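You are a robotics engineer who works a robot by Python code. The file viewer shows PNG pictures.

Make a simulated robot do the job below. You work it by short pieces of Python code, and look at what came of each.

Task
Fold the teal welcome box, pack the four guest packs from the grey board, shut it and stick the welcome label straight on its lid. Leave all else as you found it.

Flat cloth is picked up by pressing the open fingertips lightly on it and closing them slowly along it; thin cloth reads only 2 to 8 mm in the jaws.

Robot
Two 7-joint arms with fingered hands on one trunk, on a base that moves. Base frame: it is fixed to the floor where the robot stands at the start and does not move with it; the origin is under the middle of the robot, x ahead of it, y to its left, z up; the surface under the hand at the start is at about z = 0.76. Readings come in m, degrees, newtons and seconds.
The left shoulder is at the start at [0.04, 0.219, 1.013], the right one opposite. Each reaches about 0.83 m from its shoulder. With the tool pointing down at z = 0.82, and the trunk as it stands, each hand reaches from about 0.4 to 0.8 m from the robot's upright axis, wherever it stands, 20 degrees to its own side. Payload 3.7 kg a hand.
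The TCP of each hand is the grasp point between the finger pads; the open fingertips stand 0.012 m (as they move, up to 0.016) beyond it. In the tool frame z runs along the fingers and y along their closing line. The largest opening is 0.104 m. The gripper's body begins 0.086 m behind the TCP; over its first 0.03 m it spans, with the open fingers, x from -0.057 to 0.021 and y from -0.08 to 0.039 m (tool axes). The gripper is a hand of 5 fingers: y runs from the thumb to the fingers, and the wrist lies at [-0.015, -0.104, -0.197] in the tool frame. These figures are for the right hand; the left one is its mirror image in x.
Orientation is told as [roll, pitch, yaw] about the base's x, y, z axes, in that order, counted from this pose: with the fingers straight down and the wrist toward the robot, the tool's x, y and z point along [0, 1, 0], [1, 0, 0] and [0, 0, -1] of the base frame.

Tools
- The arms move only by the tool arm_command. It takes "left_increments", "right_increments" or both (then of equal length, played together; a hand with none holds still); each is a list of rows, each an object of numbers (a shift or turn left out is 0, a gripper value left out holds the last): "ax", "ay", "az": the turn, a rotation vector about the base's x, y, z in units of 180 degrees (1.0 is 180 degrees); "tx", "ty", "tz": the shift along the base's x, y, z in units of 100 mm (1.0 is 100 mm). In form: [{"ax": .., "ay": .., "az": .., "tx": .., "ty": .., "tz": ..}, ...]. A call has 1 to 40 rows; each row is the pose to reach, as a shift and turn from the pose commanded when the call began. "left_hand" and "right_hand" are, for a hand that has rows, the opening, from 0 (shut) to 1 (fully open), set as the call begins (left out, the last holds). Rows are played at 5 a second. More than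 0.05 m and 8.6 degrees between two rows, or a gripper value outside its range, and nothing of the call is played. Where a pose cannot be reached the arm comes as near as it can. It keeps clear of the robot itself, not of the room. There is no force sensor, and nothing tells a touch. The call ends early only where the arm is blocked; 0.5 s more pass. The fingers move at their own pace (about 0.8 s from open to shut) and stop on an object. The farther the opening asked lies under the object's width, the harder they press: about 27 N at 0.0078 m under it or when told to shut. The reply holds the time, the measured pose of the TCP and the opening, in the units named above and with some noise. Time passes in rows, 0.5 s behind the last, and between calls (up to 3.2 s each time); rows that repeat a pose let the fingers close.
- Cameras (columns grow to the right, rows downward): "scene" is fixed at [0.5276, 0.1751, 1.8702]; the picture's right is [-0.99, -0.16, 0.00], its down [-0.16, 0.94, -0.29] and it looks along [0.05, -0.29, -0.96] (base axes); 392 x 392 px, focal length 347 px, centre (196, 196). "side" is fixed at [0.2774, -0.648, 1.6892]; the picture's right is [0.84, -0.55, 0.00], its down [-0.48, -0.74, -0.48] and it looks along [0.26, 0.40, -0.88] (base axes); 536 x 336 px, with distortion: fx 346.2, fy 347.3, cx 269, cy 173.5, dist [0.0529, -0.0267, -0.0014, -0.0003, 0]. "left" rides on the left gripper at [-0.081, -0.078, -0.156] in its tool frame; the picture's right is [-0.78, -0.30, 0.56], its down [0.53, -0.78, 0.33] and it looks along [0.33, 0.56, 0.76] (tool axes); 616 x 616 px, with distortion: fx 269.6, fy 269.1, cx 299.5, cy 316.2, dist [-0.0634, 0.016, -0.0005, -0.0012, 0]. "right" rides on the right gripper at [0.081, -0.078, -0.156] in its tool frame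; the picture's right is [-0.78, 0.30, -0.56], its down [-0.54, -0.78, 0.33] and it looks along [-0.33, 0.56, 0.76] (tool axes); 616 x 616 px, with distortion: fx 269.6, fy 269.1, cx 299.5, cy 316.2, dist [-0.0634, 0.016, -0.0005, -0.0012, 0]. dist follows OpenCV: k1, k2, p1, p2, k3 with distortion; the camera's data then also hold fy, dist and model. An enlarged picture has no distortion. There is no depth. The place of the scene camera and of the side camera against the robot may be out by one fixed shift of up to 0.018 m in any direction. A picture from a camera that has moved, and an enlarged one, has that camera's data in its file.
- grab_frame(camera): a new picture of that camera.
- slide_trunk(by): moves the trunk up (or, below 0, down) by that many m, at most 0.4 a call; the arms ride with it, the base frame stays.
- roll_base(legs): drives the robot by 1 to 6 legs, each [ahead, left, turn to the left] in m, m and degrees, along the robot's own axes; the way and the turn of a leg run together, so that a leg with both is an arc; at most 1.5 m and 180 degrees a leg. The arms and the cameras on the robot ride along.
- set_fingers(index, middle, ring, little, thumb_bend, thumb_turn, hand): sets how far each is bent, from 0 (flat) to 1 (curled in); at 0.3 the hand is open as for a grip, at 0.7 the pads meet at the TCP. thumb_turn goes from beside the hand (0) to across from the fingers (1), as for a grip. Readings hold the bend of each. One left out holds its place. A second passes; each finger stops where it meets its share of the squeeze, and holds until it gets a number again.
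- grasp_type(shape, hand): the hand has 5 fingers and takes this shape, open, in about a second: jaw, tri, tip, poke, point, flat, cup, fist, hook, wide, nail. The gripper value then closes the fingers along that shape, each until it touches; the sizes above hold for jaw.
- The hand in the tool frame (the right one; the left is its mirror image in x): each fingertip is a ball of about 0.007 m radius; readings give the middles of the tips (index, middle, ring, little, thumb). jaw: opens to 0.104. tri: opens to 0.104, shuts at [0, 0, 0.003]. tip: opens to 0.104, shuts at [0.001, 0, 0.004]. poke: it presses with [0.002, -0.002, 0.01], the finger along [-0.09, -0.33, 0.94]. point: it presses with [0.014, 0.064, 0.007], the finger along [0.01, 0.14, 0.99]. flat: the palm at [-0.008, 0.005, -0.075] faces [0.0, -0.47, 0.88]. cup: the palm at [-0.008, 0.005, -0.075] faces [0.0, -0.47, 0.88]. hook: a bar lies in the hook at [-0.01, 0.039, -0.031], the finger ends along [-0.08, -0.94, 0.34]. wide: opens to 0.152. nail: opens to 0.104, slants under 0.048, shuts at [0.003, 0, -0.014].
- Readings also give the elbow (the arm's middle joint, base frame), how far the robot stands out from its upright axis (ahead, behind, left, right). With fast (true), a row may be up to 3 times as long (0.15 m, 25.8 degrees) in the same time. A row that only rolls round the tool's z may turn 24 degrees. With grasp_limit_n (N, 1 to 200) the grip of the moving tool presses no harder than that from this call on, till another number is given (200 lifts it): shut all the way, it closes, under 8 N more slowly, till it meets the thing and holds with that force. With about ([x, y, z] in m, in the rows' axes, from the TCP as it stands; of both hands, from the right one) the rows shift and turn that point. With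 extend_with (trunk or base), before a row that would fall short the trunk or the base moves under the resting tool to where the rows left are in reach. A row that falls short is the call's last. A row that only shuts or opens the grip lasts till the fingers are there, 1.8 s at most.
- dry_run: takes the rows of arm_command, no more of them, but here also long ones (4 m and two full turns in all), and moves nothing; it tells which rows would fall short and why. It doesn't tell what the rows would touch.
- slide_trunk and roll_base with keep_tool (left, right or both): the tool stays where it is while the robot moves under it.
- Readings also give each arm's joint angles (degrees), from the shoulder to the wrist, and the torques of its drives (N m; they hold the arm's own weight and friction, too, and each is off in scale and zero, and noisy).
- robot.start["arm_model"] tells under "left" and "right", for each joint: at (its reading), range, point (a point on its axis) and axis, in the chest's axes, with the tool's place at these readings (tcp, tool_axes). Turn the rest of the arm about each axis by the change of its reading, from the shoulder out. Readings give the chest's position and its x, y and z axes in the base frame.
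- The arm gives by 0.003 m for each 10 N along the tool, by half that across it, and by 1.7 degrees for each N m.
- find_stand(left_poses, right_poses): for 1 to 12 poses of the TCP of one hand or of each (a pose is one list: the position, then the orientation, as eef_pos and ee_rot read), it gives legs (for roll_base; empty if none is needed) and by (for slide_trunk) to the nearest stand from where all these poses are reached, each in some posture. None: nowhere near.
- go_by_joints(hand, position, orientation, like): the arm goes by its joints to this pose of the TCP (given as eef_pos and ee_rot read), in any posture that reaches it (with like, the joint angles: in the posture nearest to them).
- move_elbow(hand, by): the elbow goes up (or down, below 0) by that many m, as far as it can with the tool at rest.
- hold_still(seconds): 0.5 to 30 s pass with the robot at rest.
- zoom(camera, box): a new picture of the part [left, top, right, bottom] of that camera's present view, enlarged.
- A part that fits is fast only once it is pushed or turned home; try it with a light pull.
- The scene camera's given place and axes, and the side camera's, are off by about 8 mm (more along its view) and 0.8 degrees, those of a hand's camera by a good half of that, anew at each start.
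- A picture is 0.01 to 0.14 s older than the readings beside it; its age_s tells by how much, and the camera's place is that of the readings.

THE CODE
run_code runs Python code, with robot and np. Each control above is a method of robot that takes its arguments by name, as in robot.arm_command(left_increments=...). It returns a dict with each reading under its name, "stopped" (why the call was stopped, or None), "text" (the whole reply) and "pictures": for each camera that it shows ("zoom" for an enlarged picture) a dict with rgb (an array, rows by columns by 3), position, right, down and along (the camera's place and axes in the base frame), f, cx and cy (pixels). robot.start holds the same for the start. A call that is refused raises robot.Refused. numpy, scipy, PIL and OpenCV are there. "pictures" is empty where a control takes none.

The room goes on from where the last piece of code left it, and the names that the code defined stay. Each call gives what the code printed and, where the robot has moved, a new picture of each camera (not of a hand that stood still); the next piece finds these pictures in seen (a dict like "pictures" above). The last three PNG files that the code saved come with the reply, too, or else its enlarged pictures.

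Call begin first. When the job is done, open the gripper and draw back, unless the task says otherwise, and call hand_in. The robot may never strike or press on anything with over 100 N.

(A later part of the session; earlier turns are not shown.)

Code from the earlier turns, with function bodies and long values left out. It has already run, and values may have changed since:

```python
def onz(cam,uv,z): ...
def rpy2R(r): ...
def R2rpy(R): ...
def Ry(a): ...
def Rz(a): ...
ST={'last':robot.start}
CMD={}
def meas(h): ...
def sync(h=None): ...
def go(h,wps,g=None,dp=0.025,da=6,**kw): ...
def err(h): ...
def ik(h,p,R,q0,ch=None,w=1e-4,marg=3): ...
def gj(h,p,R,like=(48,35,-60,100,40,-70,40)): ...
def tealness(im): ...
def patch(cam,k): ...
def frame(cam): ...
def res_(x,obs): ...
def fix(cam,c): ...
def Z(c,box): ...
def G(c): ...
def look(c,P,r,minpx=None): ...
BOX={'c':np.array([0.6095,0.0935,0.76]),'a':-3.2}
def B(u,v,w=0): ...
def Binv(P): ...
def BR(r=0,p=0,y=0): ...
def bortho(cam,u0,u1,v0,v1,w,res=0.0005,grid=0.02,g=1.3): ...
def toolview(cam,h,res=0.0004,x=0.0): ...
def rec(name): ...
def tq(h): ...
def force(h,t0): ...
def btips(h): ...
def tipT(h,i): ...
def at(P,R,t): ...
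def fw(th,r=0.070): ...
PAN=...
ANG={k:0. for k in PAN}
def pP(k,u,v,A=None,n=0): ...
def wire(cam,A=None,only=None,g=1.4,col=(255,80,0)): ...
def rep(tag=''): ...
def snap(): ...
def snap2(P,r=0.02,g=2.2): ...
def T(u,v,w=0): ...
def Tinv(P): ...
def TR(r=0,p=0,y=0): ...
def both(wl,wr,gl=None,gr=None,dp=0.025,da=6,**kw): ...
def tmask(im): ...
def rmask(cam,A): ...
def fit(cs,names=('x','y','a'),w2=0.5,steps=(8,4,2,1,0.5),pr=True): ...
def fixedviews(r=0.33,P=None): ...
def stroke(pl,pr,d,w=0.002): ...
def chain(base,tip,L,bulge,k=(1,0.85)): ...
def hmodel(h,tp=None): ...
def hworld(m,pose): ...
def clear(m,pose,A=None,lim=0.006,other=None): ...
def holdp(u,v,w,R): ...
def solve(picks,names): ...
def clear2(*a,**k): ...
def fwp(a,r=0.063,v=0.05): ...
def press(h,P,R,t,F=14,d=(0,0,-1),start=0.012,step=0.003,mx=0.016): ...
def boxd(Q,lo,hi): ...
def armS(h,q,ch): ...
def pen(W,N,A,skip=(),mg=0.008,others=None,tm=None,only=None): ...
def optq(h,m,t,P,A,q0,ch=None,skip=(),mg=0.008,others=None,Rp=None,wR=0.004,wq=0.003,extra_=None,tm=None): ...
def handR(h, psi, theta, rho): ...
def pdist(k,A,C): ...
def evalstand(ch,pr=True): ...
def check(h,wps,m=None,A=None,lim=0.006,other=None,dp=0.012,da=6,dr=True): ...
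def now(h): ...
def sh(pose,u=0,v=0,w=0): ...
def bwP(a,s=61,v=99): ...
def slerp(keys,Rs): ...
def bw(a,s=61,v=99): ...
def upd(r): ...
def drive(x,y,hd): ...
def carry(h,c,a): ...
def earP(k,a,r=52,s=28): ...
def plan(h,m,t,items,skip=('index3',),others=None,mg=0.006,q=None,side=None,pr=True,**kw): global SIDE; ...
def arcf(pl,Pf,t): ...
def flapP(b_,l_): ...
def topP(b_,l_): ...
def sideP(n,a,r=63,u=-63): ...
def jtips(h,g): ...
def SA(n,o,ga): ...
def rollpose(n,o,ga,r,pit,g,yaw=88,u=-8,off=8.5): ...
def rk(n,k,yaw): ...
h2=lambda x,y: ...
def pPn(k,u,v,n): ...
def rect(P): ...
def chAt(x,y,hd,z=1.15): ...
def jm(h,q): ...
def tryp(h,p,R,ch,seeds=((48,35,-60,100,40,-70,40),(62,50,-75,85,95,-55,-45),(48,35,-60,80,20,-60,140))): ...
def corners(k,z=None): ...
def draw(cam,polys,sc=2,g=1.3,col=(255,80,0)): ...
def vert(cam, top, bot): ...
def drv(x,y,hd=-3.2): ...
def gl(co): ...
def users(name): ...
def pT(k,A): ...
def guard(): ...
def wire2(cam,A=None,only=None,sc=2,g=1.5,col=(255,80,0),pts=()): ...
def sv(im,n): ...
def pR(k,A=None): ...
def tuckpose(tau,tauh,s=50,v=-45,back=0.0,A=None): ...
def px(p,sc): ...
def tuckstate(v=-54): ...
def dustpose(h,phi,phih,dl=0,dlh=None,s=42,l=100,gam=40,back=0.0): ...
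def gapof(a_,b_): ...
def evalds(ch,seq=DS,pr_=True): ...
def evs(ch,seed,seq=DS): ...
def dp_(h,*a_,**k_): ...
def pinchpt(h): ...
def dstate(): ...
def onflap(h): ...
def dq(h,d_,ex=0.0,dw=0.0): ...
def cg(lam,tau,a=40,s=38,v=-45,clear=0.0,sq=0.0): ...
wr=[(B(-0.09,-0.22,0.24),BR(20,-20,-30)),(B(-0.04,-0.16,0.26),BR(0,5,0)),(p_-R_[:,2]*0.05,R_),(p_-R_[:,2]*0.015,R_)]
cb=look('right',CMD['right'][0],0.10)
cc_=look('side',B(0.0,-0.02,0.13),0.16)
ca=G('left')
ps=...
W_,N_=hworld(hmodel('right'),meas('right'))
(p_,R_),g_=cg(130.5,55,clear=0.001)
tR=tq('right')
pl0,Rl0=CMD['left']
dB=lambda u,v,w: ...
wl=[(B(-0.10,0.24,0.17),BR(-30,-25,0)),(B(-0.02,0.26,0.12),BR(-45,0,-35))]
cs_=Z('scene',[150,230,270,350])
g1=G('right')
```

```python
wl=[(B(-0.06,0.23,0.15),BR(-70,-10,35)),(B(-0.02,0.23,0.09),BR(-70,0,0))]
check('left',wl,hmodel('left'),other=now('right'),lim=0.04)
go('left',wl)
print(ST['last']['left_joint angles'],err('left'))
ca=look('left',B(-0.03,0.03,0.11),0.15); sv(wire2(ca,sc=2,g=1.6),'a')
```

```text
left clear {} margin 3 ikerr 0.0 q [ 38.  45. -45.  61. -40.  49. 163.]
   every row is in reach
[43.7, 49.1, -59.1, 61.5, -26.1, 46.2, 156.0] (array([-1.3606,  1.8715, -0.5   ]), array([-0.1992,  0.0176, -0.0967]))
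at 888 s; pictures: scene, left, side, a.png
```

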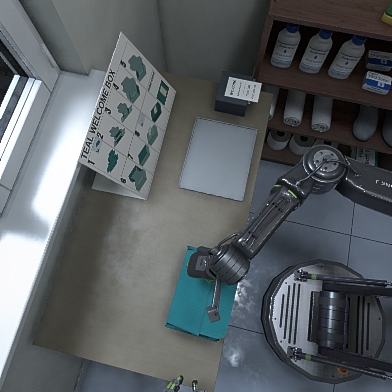

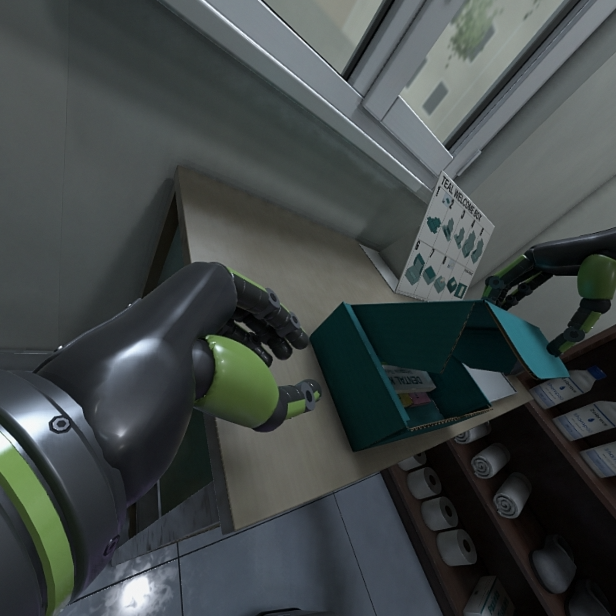

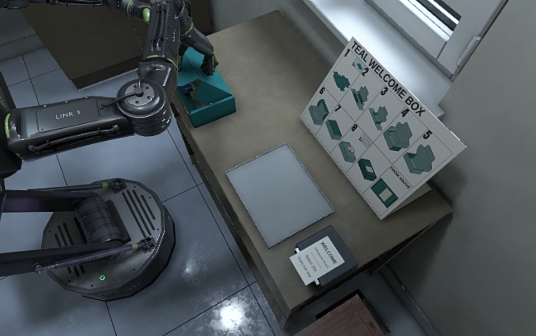

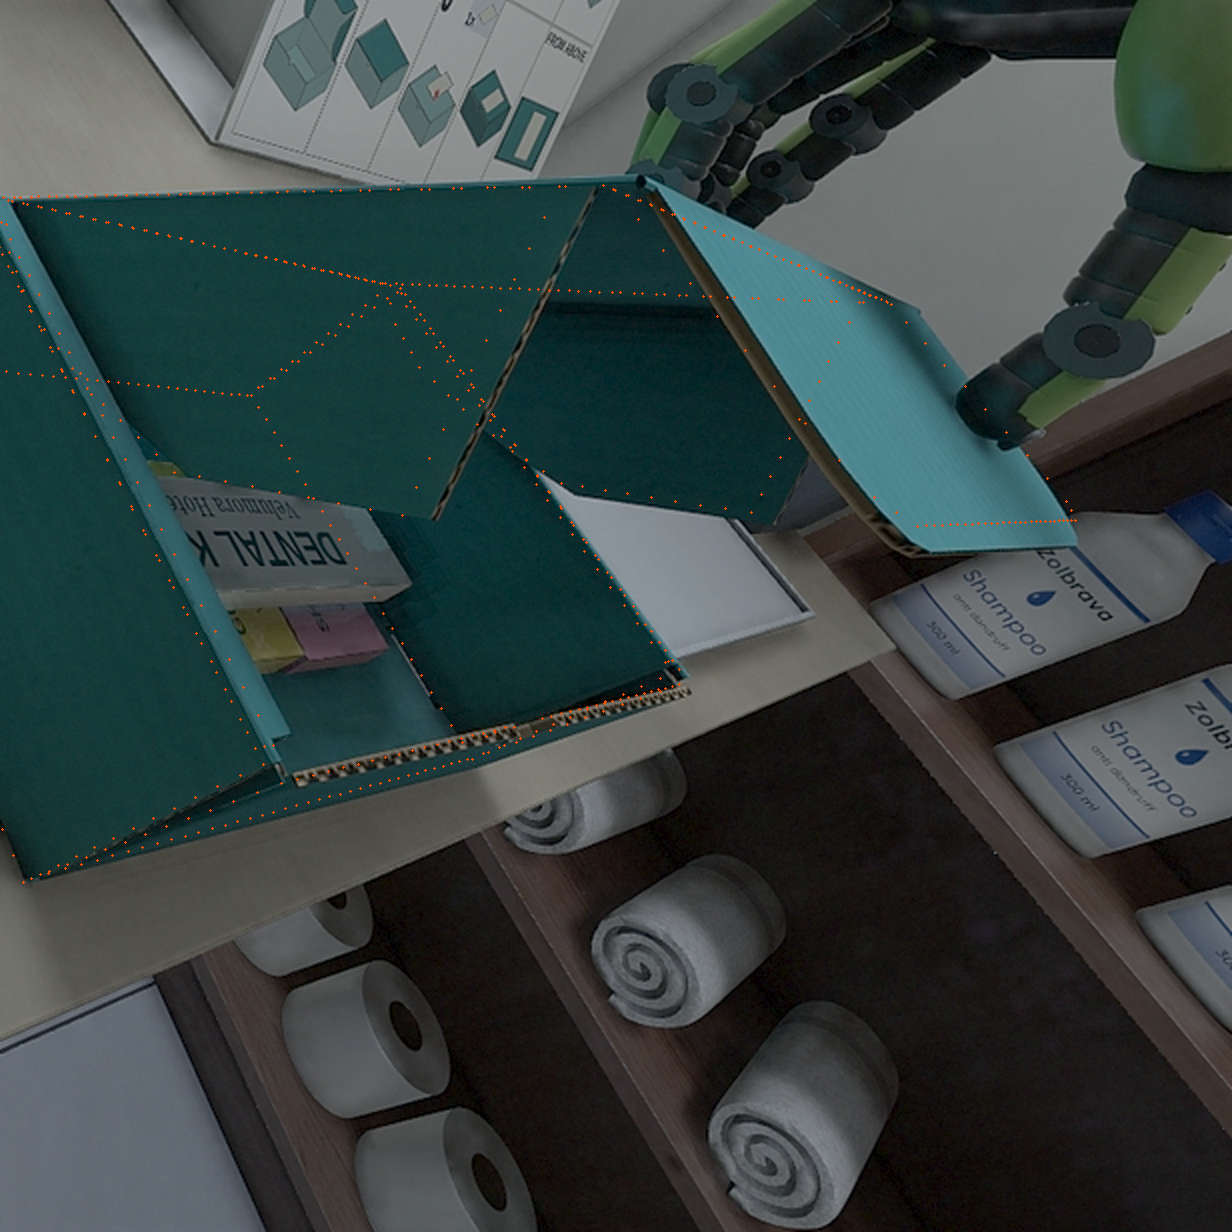

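```python
import io, contextlib, copy
PAN0=copy.deepcopy(PAN)
def setlen(d_,e_):
    PAN['lid']=('back',(147.5,0),(0,-1),[(147.5,-105),(292+d_,-105),(292+d_,105),(147.5,105)])
    PAN['tuck']=('lid',(292+d_,0),(0,-1),[(u_+d_+(e_ if u_>292 else 0),v_) for u_,v_ in PAN0['tuck'][3]])
cc_=look('side',B(0.0,-0.02,0.13),0.16)
def mk(d_,e_): return [(ca,'lid',(292+d_,105),px((643,183),2)),(ca,'lid',(292+d_,-105),px((918,311),2)),(ca,'tuck',(358+d_+e_,82),px((925,552),2)),(ca,'tuck',(358+d_+e_,-82),px((1078,546),2)),
 (ca,'front',(-147.5,113),px((300,778),2)),(ca,'front',(-147.5,-113),px((689,690),2)),(ca,'oL',(-75,116),px((24,880),2)),(ca,'lid',(147.5,105),px((10,202),2)),(ca,'dL',(263,169),px((436,519),2)),(ca,'dR',(263,-169),px((776,526),2)),
 (g1,'lid',(292+d_,105),px((128,353),1.6)),(g1,'back',(147.5,113),px((282,288),1.6)),(cs_,'lid',(292+d_,105),px((400,858),2.5)),(cs_,'back',(147.5,-113),px((305,131),2.5)),(cs_,'back',(147.5,113),px((124,779),2.5)),(cs_,'tuck',(358+d_+e_,82),px((625,825),2.5))]
for d_,e_ in ((0,0),(1.5,0),(3,0),(3,1.5),(4,0),(1.5,1.5)):
    setlen(d_,e_); print(d_,e_,end=' '); solve(mk(d_,e_),['x','y','a','back','lid','front','tuck'])
```

```text
0 0 box in T [-91.8  37.8   0. ] rot -2.11 {'back': 92.6, 'lid': 35.7, 'front': 85.9, 'tuck': 57.7} res mm [3.2 1.8 1.3 2.  3.2 1.3 0.5 3.1 2.1 0.5 0.9 3.9 0.8 6.6 5.7 3.7]
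1.5 0 box in T [-91.8  37.7   0. ] rot -2.15 {'back': 92.1, 'lid': 36.3, 'front': 85.9, 'tuck': 58.7} res mm [1.8 0.3 1.3 1.8 3.2 1.2 0.5 2.5 1.9 1.2 0.6 3.6 0.7 6.  5.1 3.7]
3 0 box in T [-91.7  37.5   0. ] rot -2.12 {'back': 91.1, 'lid': 37.7, 'front': 85.8, 'tuck': 59.1} res mm [1.  0.8 1.1 1.7 3.1 1.2 0.6 1.6 2.7 2.8 0.4 3.3 0.8 4.7 4.  3.6]
3 1.5 box in T [-91.6  37.5   0. ] rot -2.06 {'back': 91.0, 'lid': 37.5, 'front': 85.6, 'tuck': 59.7} res mm [0.7 1.2 1.  0.8 3.1 1.2 0.7 1.6 2.5 3.1 0.8 3.2 0.8 4.4 3.9 4. ]
4 0 box in T [-91.6  37.5   0. ] rot -2.11 {'back': 90.3, 'lid': 38.7, 'front': 85.7, 'tuck': 59.1} res mm [0.7 1.3 1.1 1.6 3.1 1.2 0.7 1.2 3.6 4.  0.3 3.4 0.9 3.8 3.4 3.5]
1.5 1.5 box in T [-91.8  37.7   0. ] rot -2.15 {'back': 91.9, 'lid': 36.3, 'front': 85.9, 'tuck': 59.3} res mm [1.7 0.8 1.1 0.8 3.2 1.2 0.5 2.4 1.6 1.6 1.1 3.5 0.9 5.8 4.9 4.1]
at 888 s; pictures: 1431_zoom.png
```

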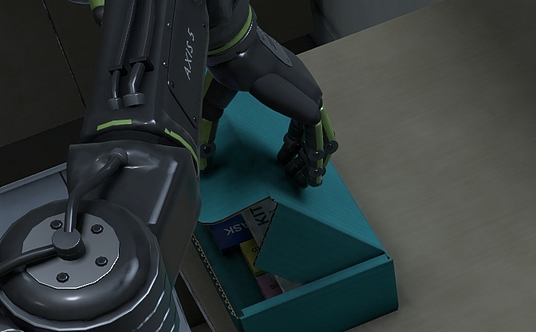

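```python
setlen(2.5,1.0); CR=294.5; TIP=361.5
ANG['back']=89.5; solve(mk(2.5,1.0),['x','y','a','lid','front','tuck'])
def cg(lam,tau,a=42,s=38,v=-45,clear=0.0,sq=0.0):
    A_={'lid':lam-ANG['back'],'tuck':tau}
    PA=pP('lid',CR-a,v,A_,n=-8-clear); PB=pP('tuck',CR+s,v,A_,n=-8-clear)
    y_=PA-PB; D=np.linalg.norm(y_); y_/=D; x_=Rz(BOX['a'])[:,1]; z_=np.cross(x_,y_)
    R=np.column_stack([x_,y_,z_]); return ((PA+PB)/2-z_*0.0037,R),float(np.clip((D-0.014-sq)/0.104,0,1))
def contacts():
    pm,Rm=meas('right'); t_=np.array(ST['last']['right_fingertips']); out=[]
    for i,k_ in ((0,'lid'),(1,'lid'),(4,'tuck')):
        R,t=pT(k_,ANG); q_=(Binv(pm+Rm@t_[i])-t)@R*1000; out.append((round(q_[0]-CR,1),round(q_[1]),round(q_[2],1)))
    return out
print(contacts(), ANG['back']+ANG['lid'])
for la,ta,sq in ((134,59,0),(138,70,0.0005),(141,82,0.001)):
    ps_,g_=cg(la,ta,sq=sq); go('right',[ps_],g=g_ if ta>60 else None,dp=0.005,da=3)
    print(la,ta,round(g_,3),ST['last']['right_opening'],np.round(force('right',tR),1),np.round(err('right')[0],1))
ANG['lid']=la-ANG['back']; ANG['tuck']=ta
ca=look('left',B(-0.03,0.03,0.11),0.15); sv(wire2(ca,sc=2,g=1.6),'a')
```

```text
box in T [-93.4  37.6   0. ] rot -2.22 {'lid': 39.3, 'front': 87.2, 'tuck': 58.8} res mm [1.6 0.4 1.1 0.9 3.1 1.1 2.  1.4 3.1 2.9 1.  3.4 0.9 4.5 3.8 3.9]
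[(np.float64(-44.0), -36, np.float64(-9.7)), (np.float64(-43.8), -54, np.float64(-9.9)), (np.float64(35.6), -43, np.float64(-6.6))] 128.78537310103474
134 59 0.611 0.0601 [-0.6 -1.3  0.5] [1.3 1.4 0.5]
138 70 0.579 0.0541 [-2.  -2.1  2.2] [0.6 0.9 1.6]
141 82 0.538 0.0562 [-3.8 -1.9  2.5] [-0.1  1.3  1.7]
at 892 s; pictures: scene, right, side, a.png
```

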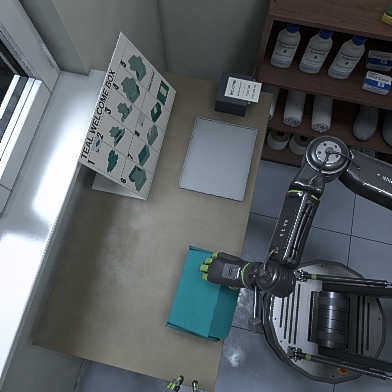

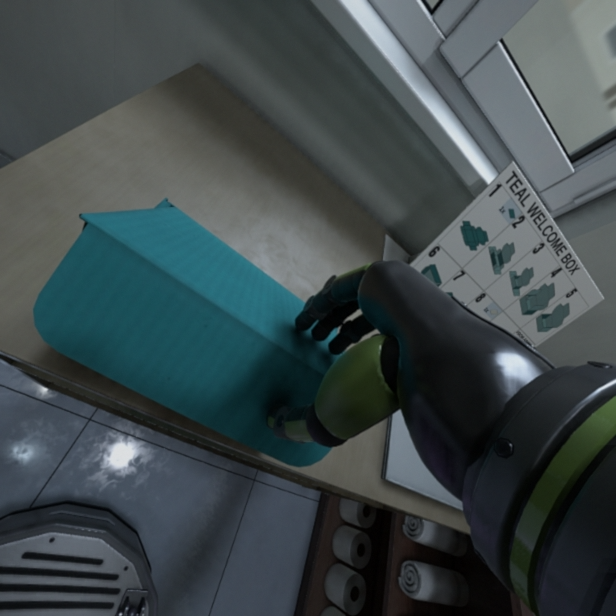

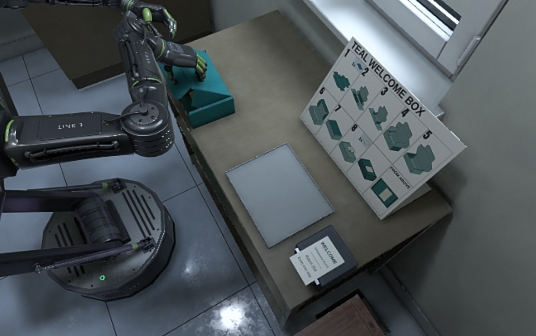

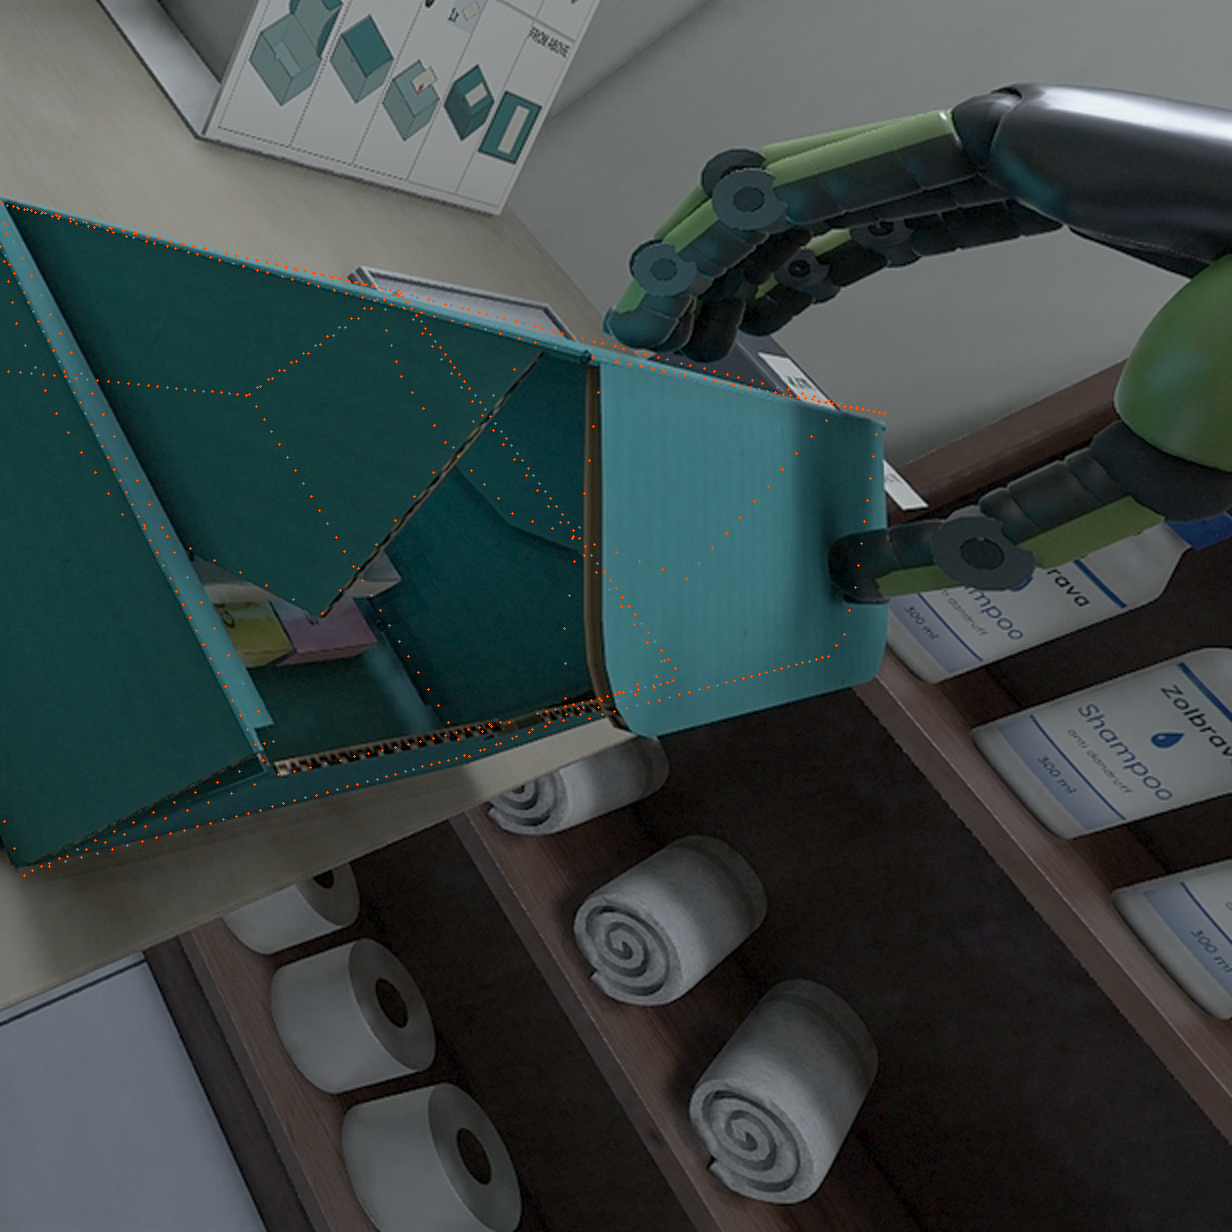

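```python
g1=G('right'); cs_=Z('scene',[150,230,270,350])
ps=[(ca,'lid',(CR,105),px((588,357),2)),(ca,'lid',(CR,-105),px((885,426),2)),(ca,'tuck',(TIP,82),px((645,737),2)),(ca,'tuck',(TIP,-82),px((872,682),2)),(ca,'front',(-147.5,113),px((280,768),2)),(ca,'oL',(-75,116),px((20,866),2)),(ca,'lid',(147.5,105),px((8,203),2)),(ca,'dL',(263,169),px((323,615),2)),(ca,'dR',(212,-169),px((511,526),2)),
(g1,'lid',(CR,105),px((80,215),1)),(g1,'back',(147.5,113),px((167,199),1))]
solve(ps,['x','y','a','lid','front','tuck'])
print(contacts(),ANG['back']+ANG['lid'],ST['last']['right_fingertips'])
sv(wire2(ca,sc=1.6,g=1.6),'a'); sv(wire2(cs_,sc=2),'b'); sv(wire2(g1,sc=1.5),'c')
```

```text
box in T [-94.1  37.4   0. ] rot -2.9 {'lid': 52.1, 'front': 87.5, 'tuck': 73.7} res mm [1.  0.7 1.2 1.4 1.3 1.4 1.  1.8 2.3 0.2 3. ]
[(np.float64(-41.3), -37, np.float64(-9.7)), (np.float64(-41.5), -54, np.float64(-10.7)), (np.float64(37.8), -45, np.float64(-6.3))] 141.64086996452107 [[0.006, 0.0343, 0.0044], [-0.0108, 0.0348, 0.0038], [-0.0278, 0.0304, -0.0001], [-0.0428, 0.0318, -0.012], [-0.0002, -0.0387, 0.0035]]
at 892 s; pictures: a.png, b.png, c.png
```

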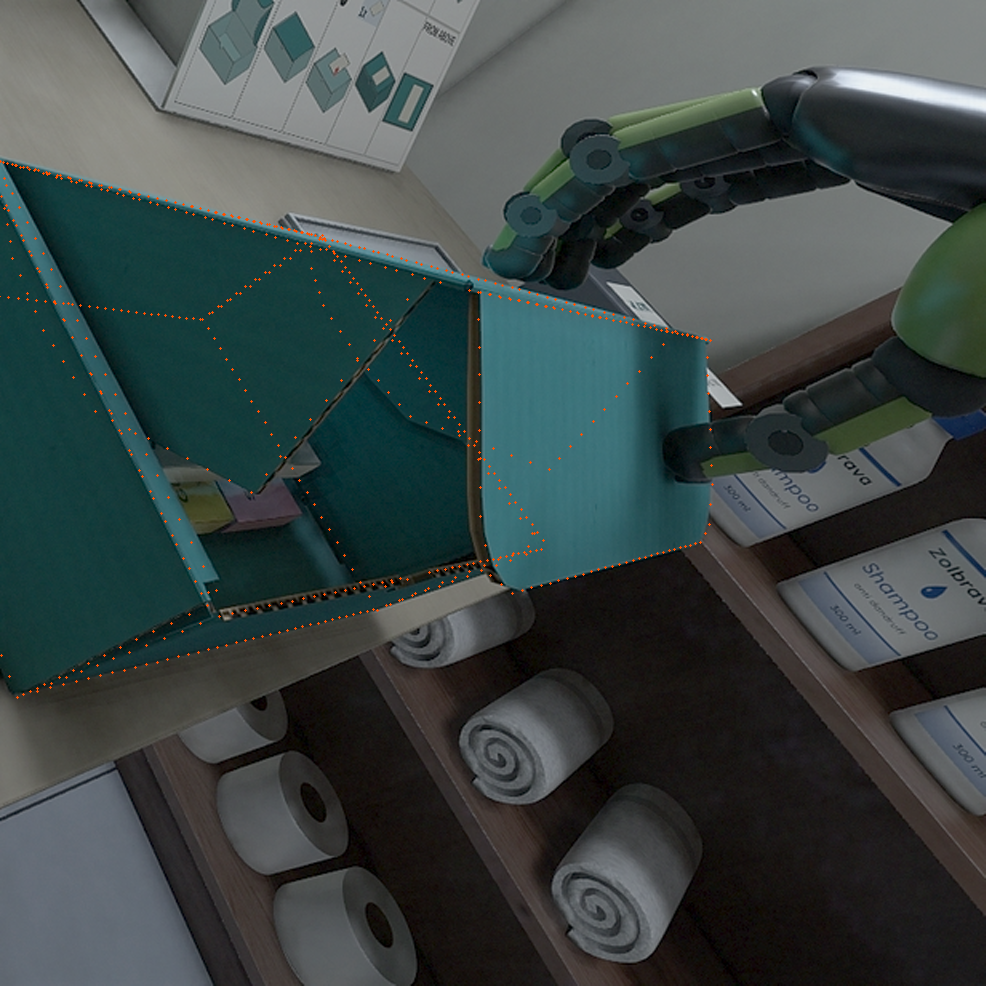

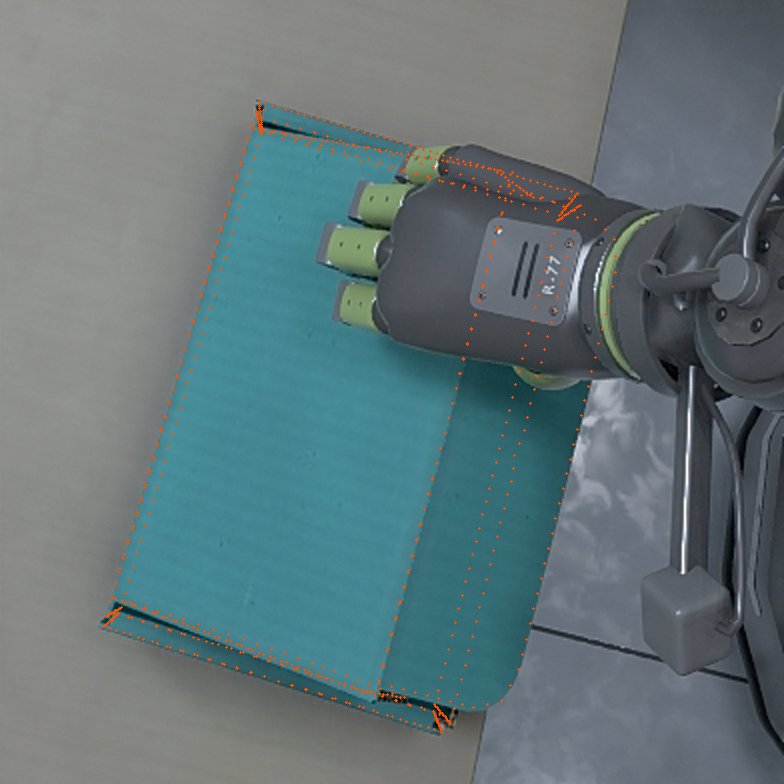

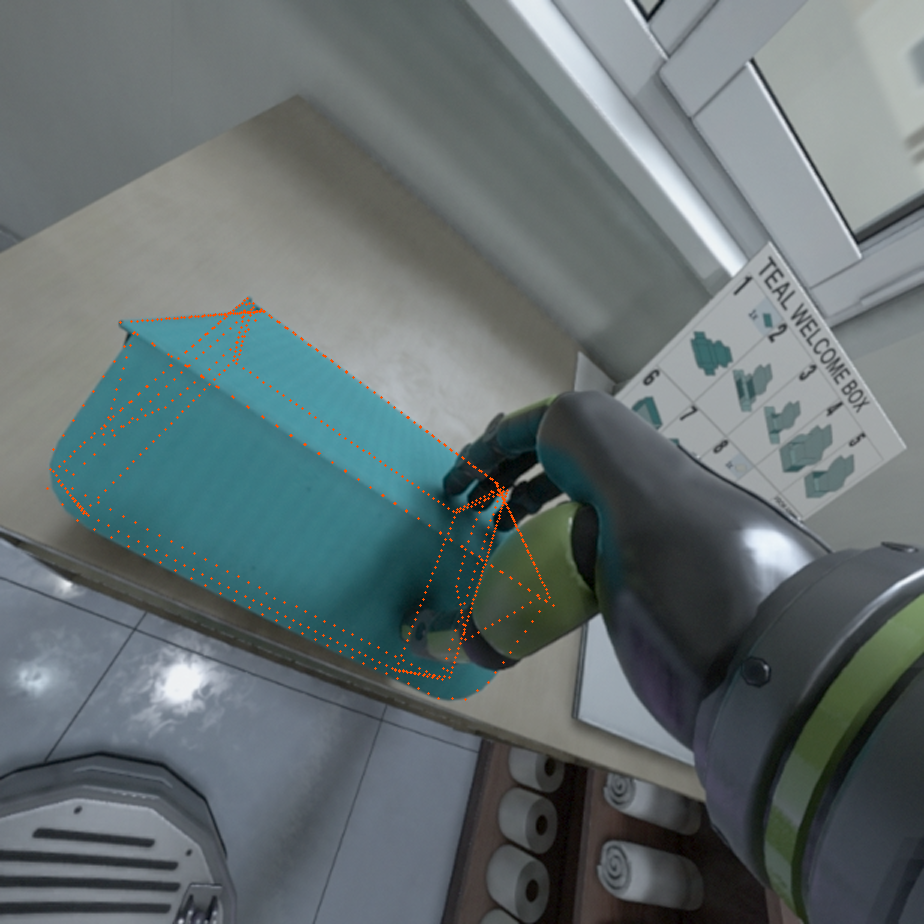

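```python
def tauD(a=41,s=38):
    t_=np.array(ST['last']['right_fingertips']); f_=(t_[0]+t_[1])/2; D=np.hypot(*(f_-t_[4])[1:]); mid=(f_[1]+t_[4][1])/2
    ts=np.arange(50,125,0.5); Ds=[cg(140,x_,a,s)[1]*0.104+0.014 for x_ in ts]
    return round(D*1000,1),ts[np.argmin(np.abs(np.array(Ds)-D))],round(mid*1000,1)
def cg2(la,ta,sq,a=41,s=38,off=0.002):
    (p_,R_),g_=cg(la,ta,a,s,sq=sq); return (p_+R_[:,1]*off,R_),g_
print(tauD())
for la,ta,sq in ((142.5,86,0.004),(144,96,0.005),(145,105,0.005)):
    ps_,g_=cg2(la,ta,sq); go('right',[ps_],g=g_,dp=0.005,da=3)
    print(la,ta,round(g_,3),ST['last']['right_opening'],tauD(),np.round(force('right',tR),1),np.round(err('right')[0],1))
ANG['lid']=la-ANG['back']; ANG['tuck']=tauD()[1]
ca=look('left',B(-0.03,0.03,0.11),0.15); sv(wire2(ca,sc=2,g=1.6),'a')
```

```text
(np.float64(73.3), np.float64(72.5), np.float64(-2.1))
142.5 86 0.488 0.0475 (np.float64(64.3), np.float64(97.5), np.float64(-0.6)) [-1.6 -0.3  2. ] [0.8 0.8 1.4]
144 96 0.44 0.0445 (np.float64(61.8), np.float64(103.0), np.float64(-1.0)) [-1.5 -0.7  2.3] [1.1 1.3 2. ]
145 105 0.402 0.0426 (np.float64(56.5), np.float64(114.0), np.float64(-0.5)) [-1.9 -1.3  3.2] [0.9 1.  1.5]
at 895 s; pictures: scene, right, side, a.png
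```

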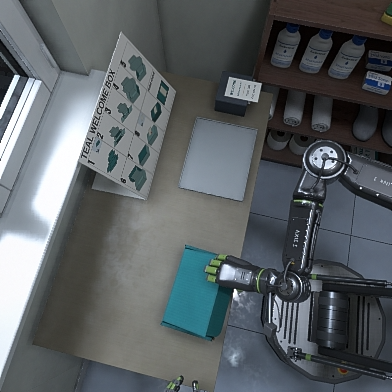

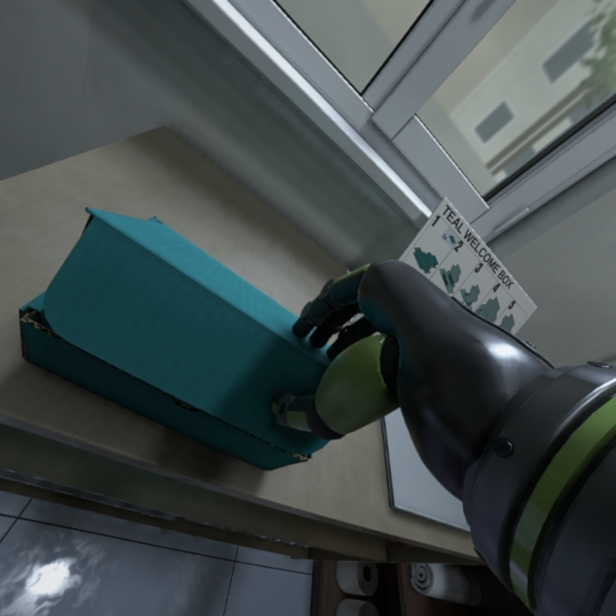

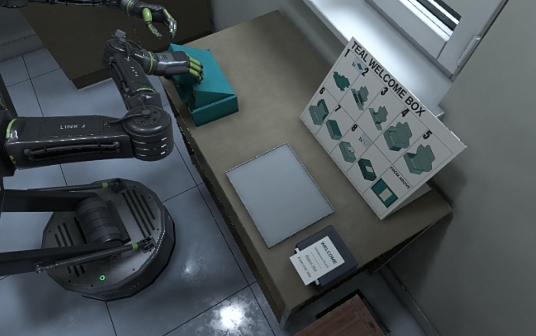

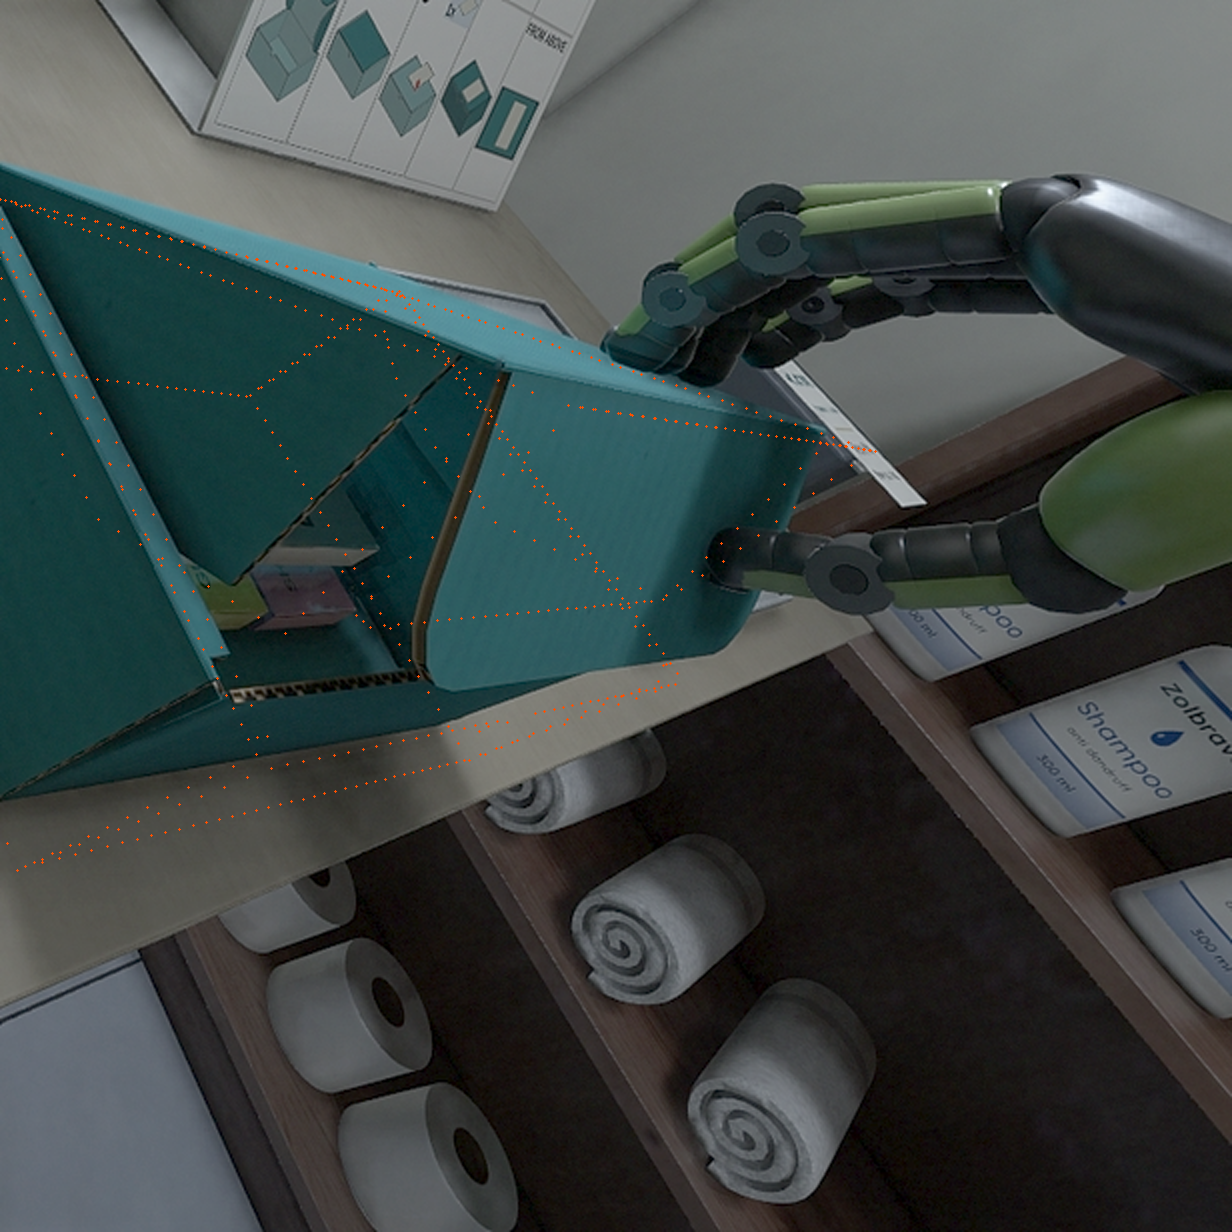

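```python
g1=G('right'); cs_=Z('scene',[150,230,270,350])
ps=[(ca,'lid',(CR,105),px((500,365),2)),(ca,'lid',(CR,-105),px((825,432),2)),(ca,'tuck',(TIP,82),px((447,690),2)),(ca,'tuck',(TIP,-82),px((708,653),2)),(ca,'front',(-147.5,113),px((235,696),2)),(ca,'oL',(-75,116),px((0,800),2)),(ca,'dL',(263,169),px((234,583),2)),
(g1,'lid',(CR,105),px((87,209),1)),(g1,'back',(147.5,113),px((156,217),1)),(g1,'front',(-147.5,113),px((22,313),1)),(g1,'oL',(-75,116),px((24,358),1)),(g1,'front',(-147.5,-113),px((305,460),1)),(g1,'oR',(-75,-116),px((266,470),1))]
solve(ps,['x','y','a','back','lid','front','tuck'])
print(contacts(),ANG['back']+ANG['lid'],Binv(pP('tuck',TIP,0))*1000,Binv(pP('front',-147.5,50))*1000)
sv(wire2(ca,sc=1.6,g=1.6),'a'); sv(wire2(cs_,sc=2),'b'); sv(wire2(g1,sc=1.8),'c')
```

```text
box in T [-79.3  39.1   0. ] rot -3.33 {'back': 90.6, 'lid': 56.7, 'front': 86.2, 'tuck': 85.9} res mm [0.8 0.9 1.7 2.5 1.8 4.2 2.1 0.5 2.8 2.2 1.5 1.2 1.4]
[(np.float64(-29.1), -40, np.float64(-6.6)), (np.float64(-29.4), -57, np.float64(-7.7)), (np.float64(35.3), -48, np.float64(-6.0))] 147.32130044899793 [-90.1586   0.      99.7281] [-79.339   50.      73.8394]
at 895 s; pictures: a.png, b.png, c.png
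```

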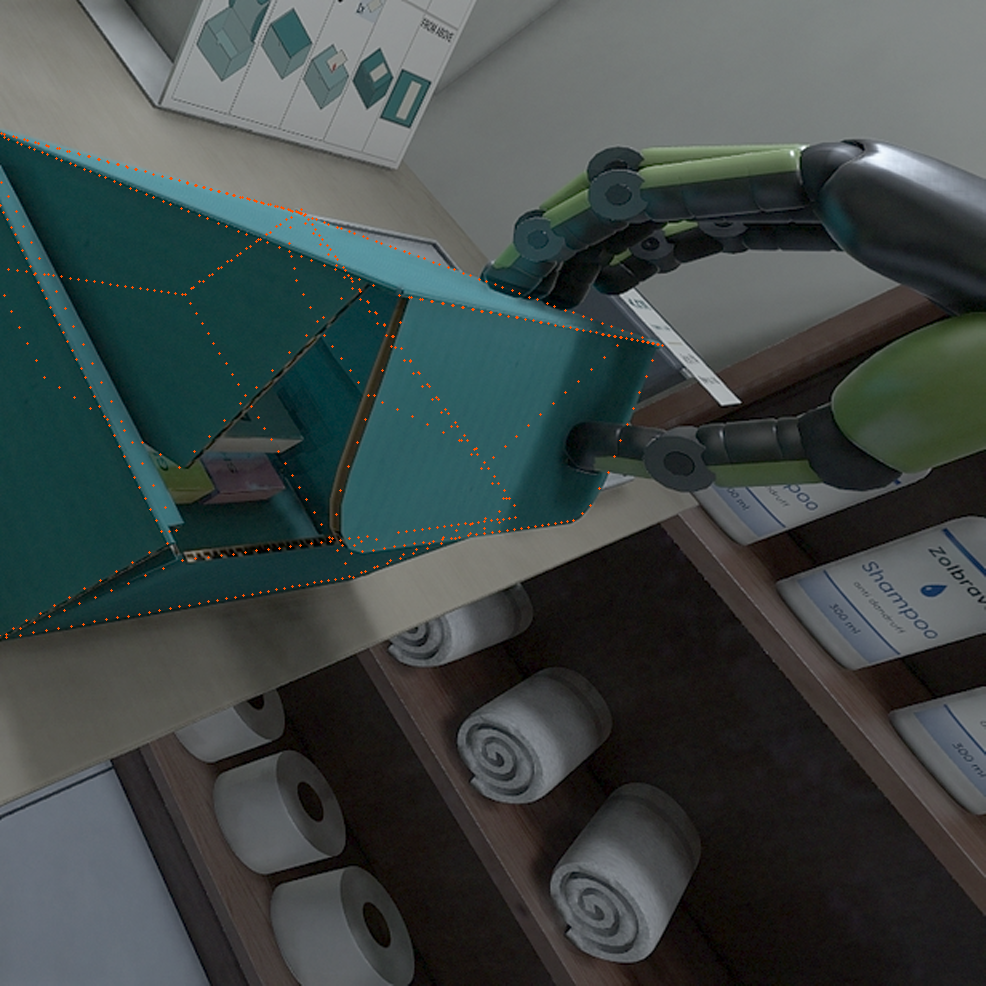

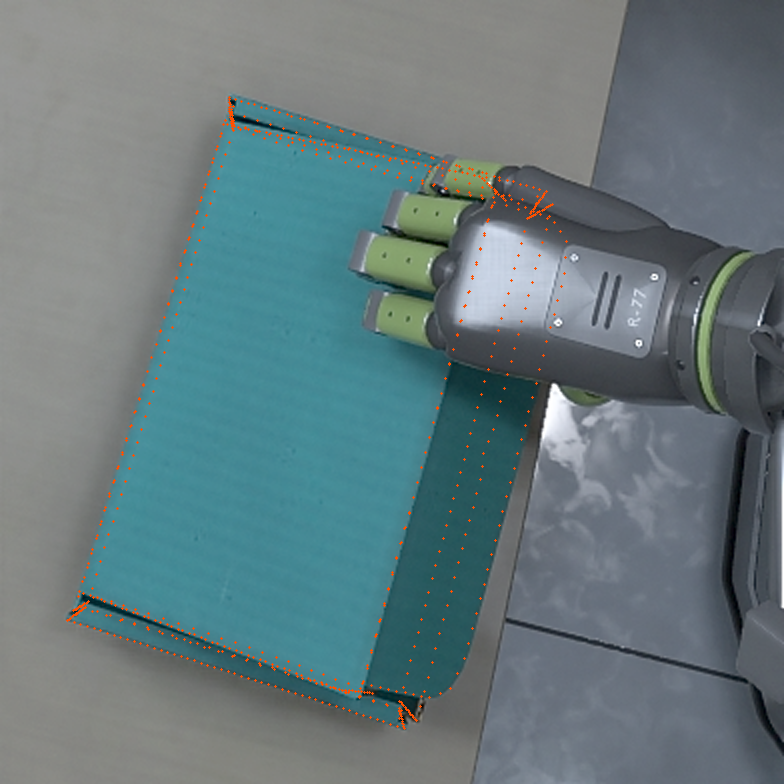

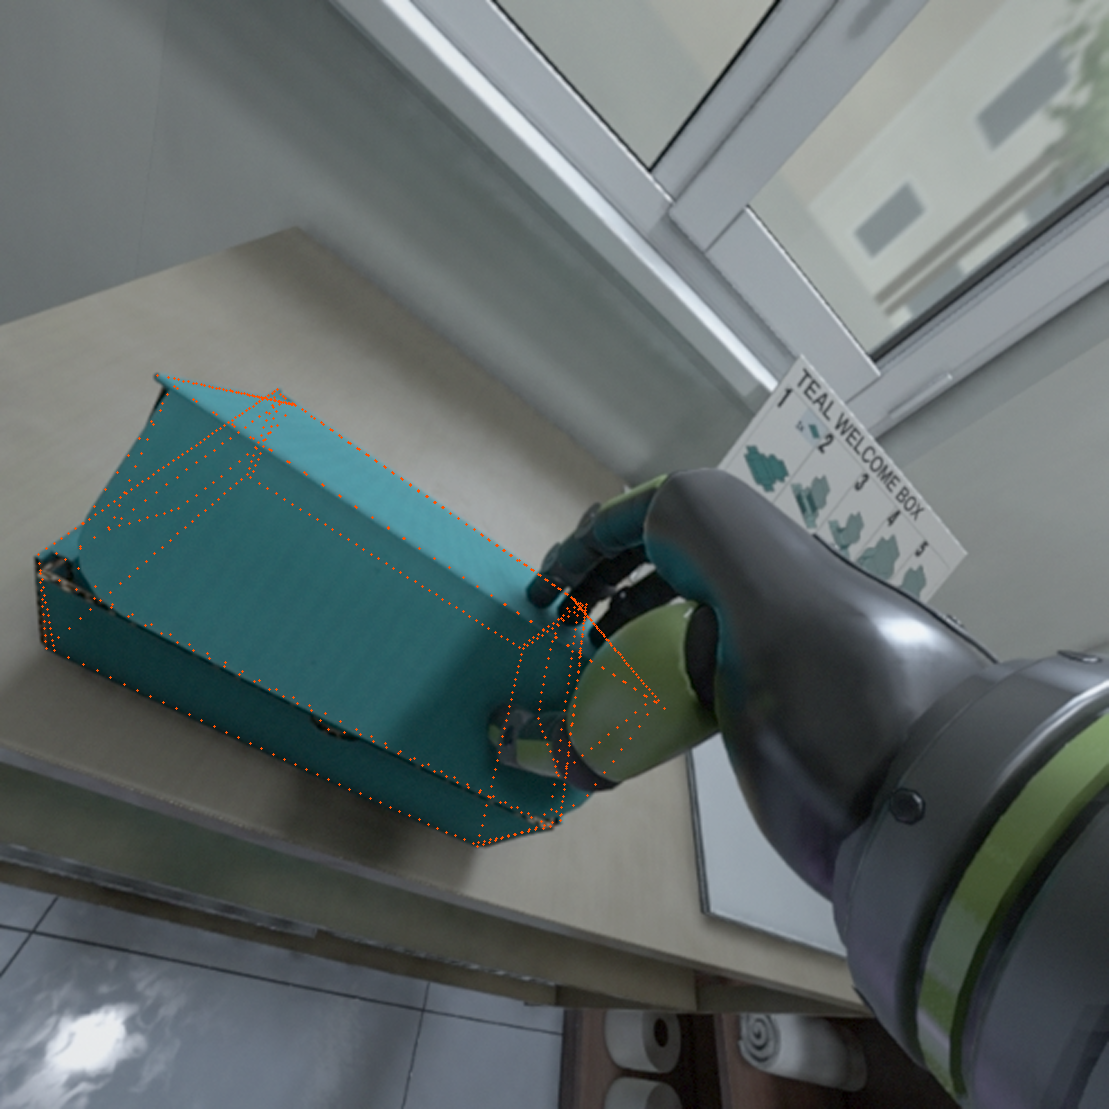

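```python
def bstop(c=0.025,w=0.052,tilt=0,gap=0.0,yaw=-90):
    R=Rz(BOX['a'])@Ry(-tilt)@rpy2R([0,0,yaw])
    # slide along u until the nearest hand sphere touches the back wall / hinge edge
    m_=hmodel('left',jtips('left',1.0)); u_=0.13
    for _ in range(4):
        W_,N_=hworld(m_,(B(u_,c,w),R)); ds=pdist('back',ANG,W_[:,:3])-W_[:,3]; u_-=ds.min()-gap
    W_,N_=hworld(m_,(B(u_,c,w),R)); ds=pdist('back',ANG,W_[:,:3])-W_[:,3]
    th=np.char.startswith(N_,'thumb')
    return (B(u_,c,w),R),(str(N_[~th][np.argmin(ds[~th])]),round(ds[~th].min()*1000,1),str(N_[th][np.argmin(ds[th])]),round(ds[th].min()*1000,1),round(u_*1000,1))
for tilt in (0,8):
    for yaw in (-90,-93,-96): print(tilt,yaw,bstop(tilt=tilt,yaw=yaw)[1],R2rpy(bstop(tilt=tilt,yaw=yaw)[0][1]).round())
def chAt(x,y,hd,z=1.157): return (np.array([x,y,z])+Rz(hd)@np.array([0.003,0,0]),Rz(hd))
for st in ((0.0,0.15,-15),(0.02,0.15,-15),(0.02,0.15,-22),(0.03,0.15,-3)):
    ch=chAt(*st,1.12); q,e_=ik('left',*bstop(yaw=-94)[0],np.array([62,30,-70,60,95,-55,-45.]),ch)
    line='%s L %s %.3f m%.0f'%(st,np.round(q),e_,jm('left',q))
    q=np.array([65,28,-85,105,10,-84,85.])
    for la,ta in ((147,70),(153,105),(162,100)):
        q,e_=ik('right',*cg(la,ta,v=0)[0],q,ch); line+=' | R %.3f m%.0f'%(e_,jm('right',q))
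    print(line,np.round(q))
s_=G('scene'); print([onz(s_,(262,322),z_).round(3) for z_ in (0.25,0.35)],ST['last']['robot x, y, heading'])
```

```text
0 -90 ('index2', np.float64(-0.0), 'thumb2', np.float64(2.4), np.float64(90.9)) [  0.   0. -97.]
0 -93 ('index2', np.float64(0.0), 'thumb2', np.float64(8.3), np.float64(93.6)) [   0.    0. -100.]
0 -96 ('index2', np.float64(-0.0), 'thumb2', np.float64(14.2), np.float64(96.3)) [   0.    0. -103.]
8 -90 ('index2', np.float64(0.0), 'thumb2', np.float64(2.5), np.float64(94.3)) [  8.   0. -97.]
8 -93 ('index2', np.float64(0.0), 'thumb2', np.float64(8.1), np.float64(97.0)) [   8.    0. -100.]
8 -96 ('index2', np.float64(0.0), 'thumb2', np.float64(13.8), np.float64(99.6)) [   8.    1. -102.]
(0.0, 0.15, -15) L [ 71.  23. -66.  42. 102. -76. -75.] 0.000 m39 | R 0.000 m22 | R 0.000 m22 | R 0.000 m20 [ 70.   2. -99. 105.   3. -95.  96.]
(0.02, 0.15, -15) L [ 69.  28. -67.  53. 102. -74. -70.] 0.000 m41 | R 0.000 m18 | R 0.000 m19 | R 0.000 m17 [  71.    2. -102.  109.    3.  -98.   99.]
(0.02, 0.15, -22) L [ 65.  41. -66.  64. 103. -71. -65.] 0.000 m44 | R 0.000 m17 | R 0.000 m19 | R 0.000 m19 [  74.   -4. -104.  105.    5.  -93.  100.]
(0.03, 0.15, -3) L [ 76.   5. -75.  29. 108. -76. -81.] 0.000 m27 | R 0.000 m9 | R 0.000 m8 | R 0.000 m7 [  67.   13.  -98.  119.   -1. -108.   99.]
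[array([0.235, 0.198, 0.25 ]), array([0.253, 0.196, 0.35 ])] [-0.0452, 0.1407, -0.0]
at 895 s; pictures: none, as the robot has not moved
```

```python
p_,R_=CMD['right']
go('right',[(p_-R_[:,2]*0.004,R_)],g=0.55,dp=0.004)
go('right',[(p_-R_[:,2]*0.03,R_)],g=0.66,dp=0.006)
go('right',[(B(-0.08,-0.07,0.25),BR(0,-10,0))],dp=0.02)
ca=look('left',B(-0.03,0.03,0.11),0.15); sv(wire2(ca,sc=1.6,g=1.6),'a')
print(ST['last']['left_joint angles'])
wl=[(B(-0.03,0.25,0.2),BR(-50,0,-15)),(B(-0.04,0.28,0.24),BR(0,0,-60))]
check('left',wl,other=now('right'),lim=0.04)
```

```text
[43.7, 48.7, -59.2, 60.7, -26.3, 46.3, 155.7]
left clear {} margin 5 ikerr 0.0 q [ 85.  50. -74.  69. -70.  75. 130.]
   every row is in reach
at 899 s; pictures: scene, right, side, a.png
```

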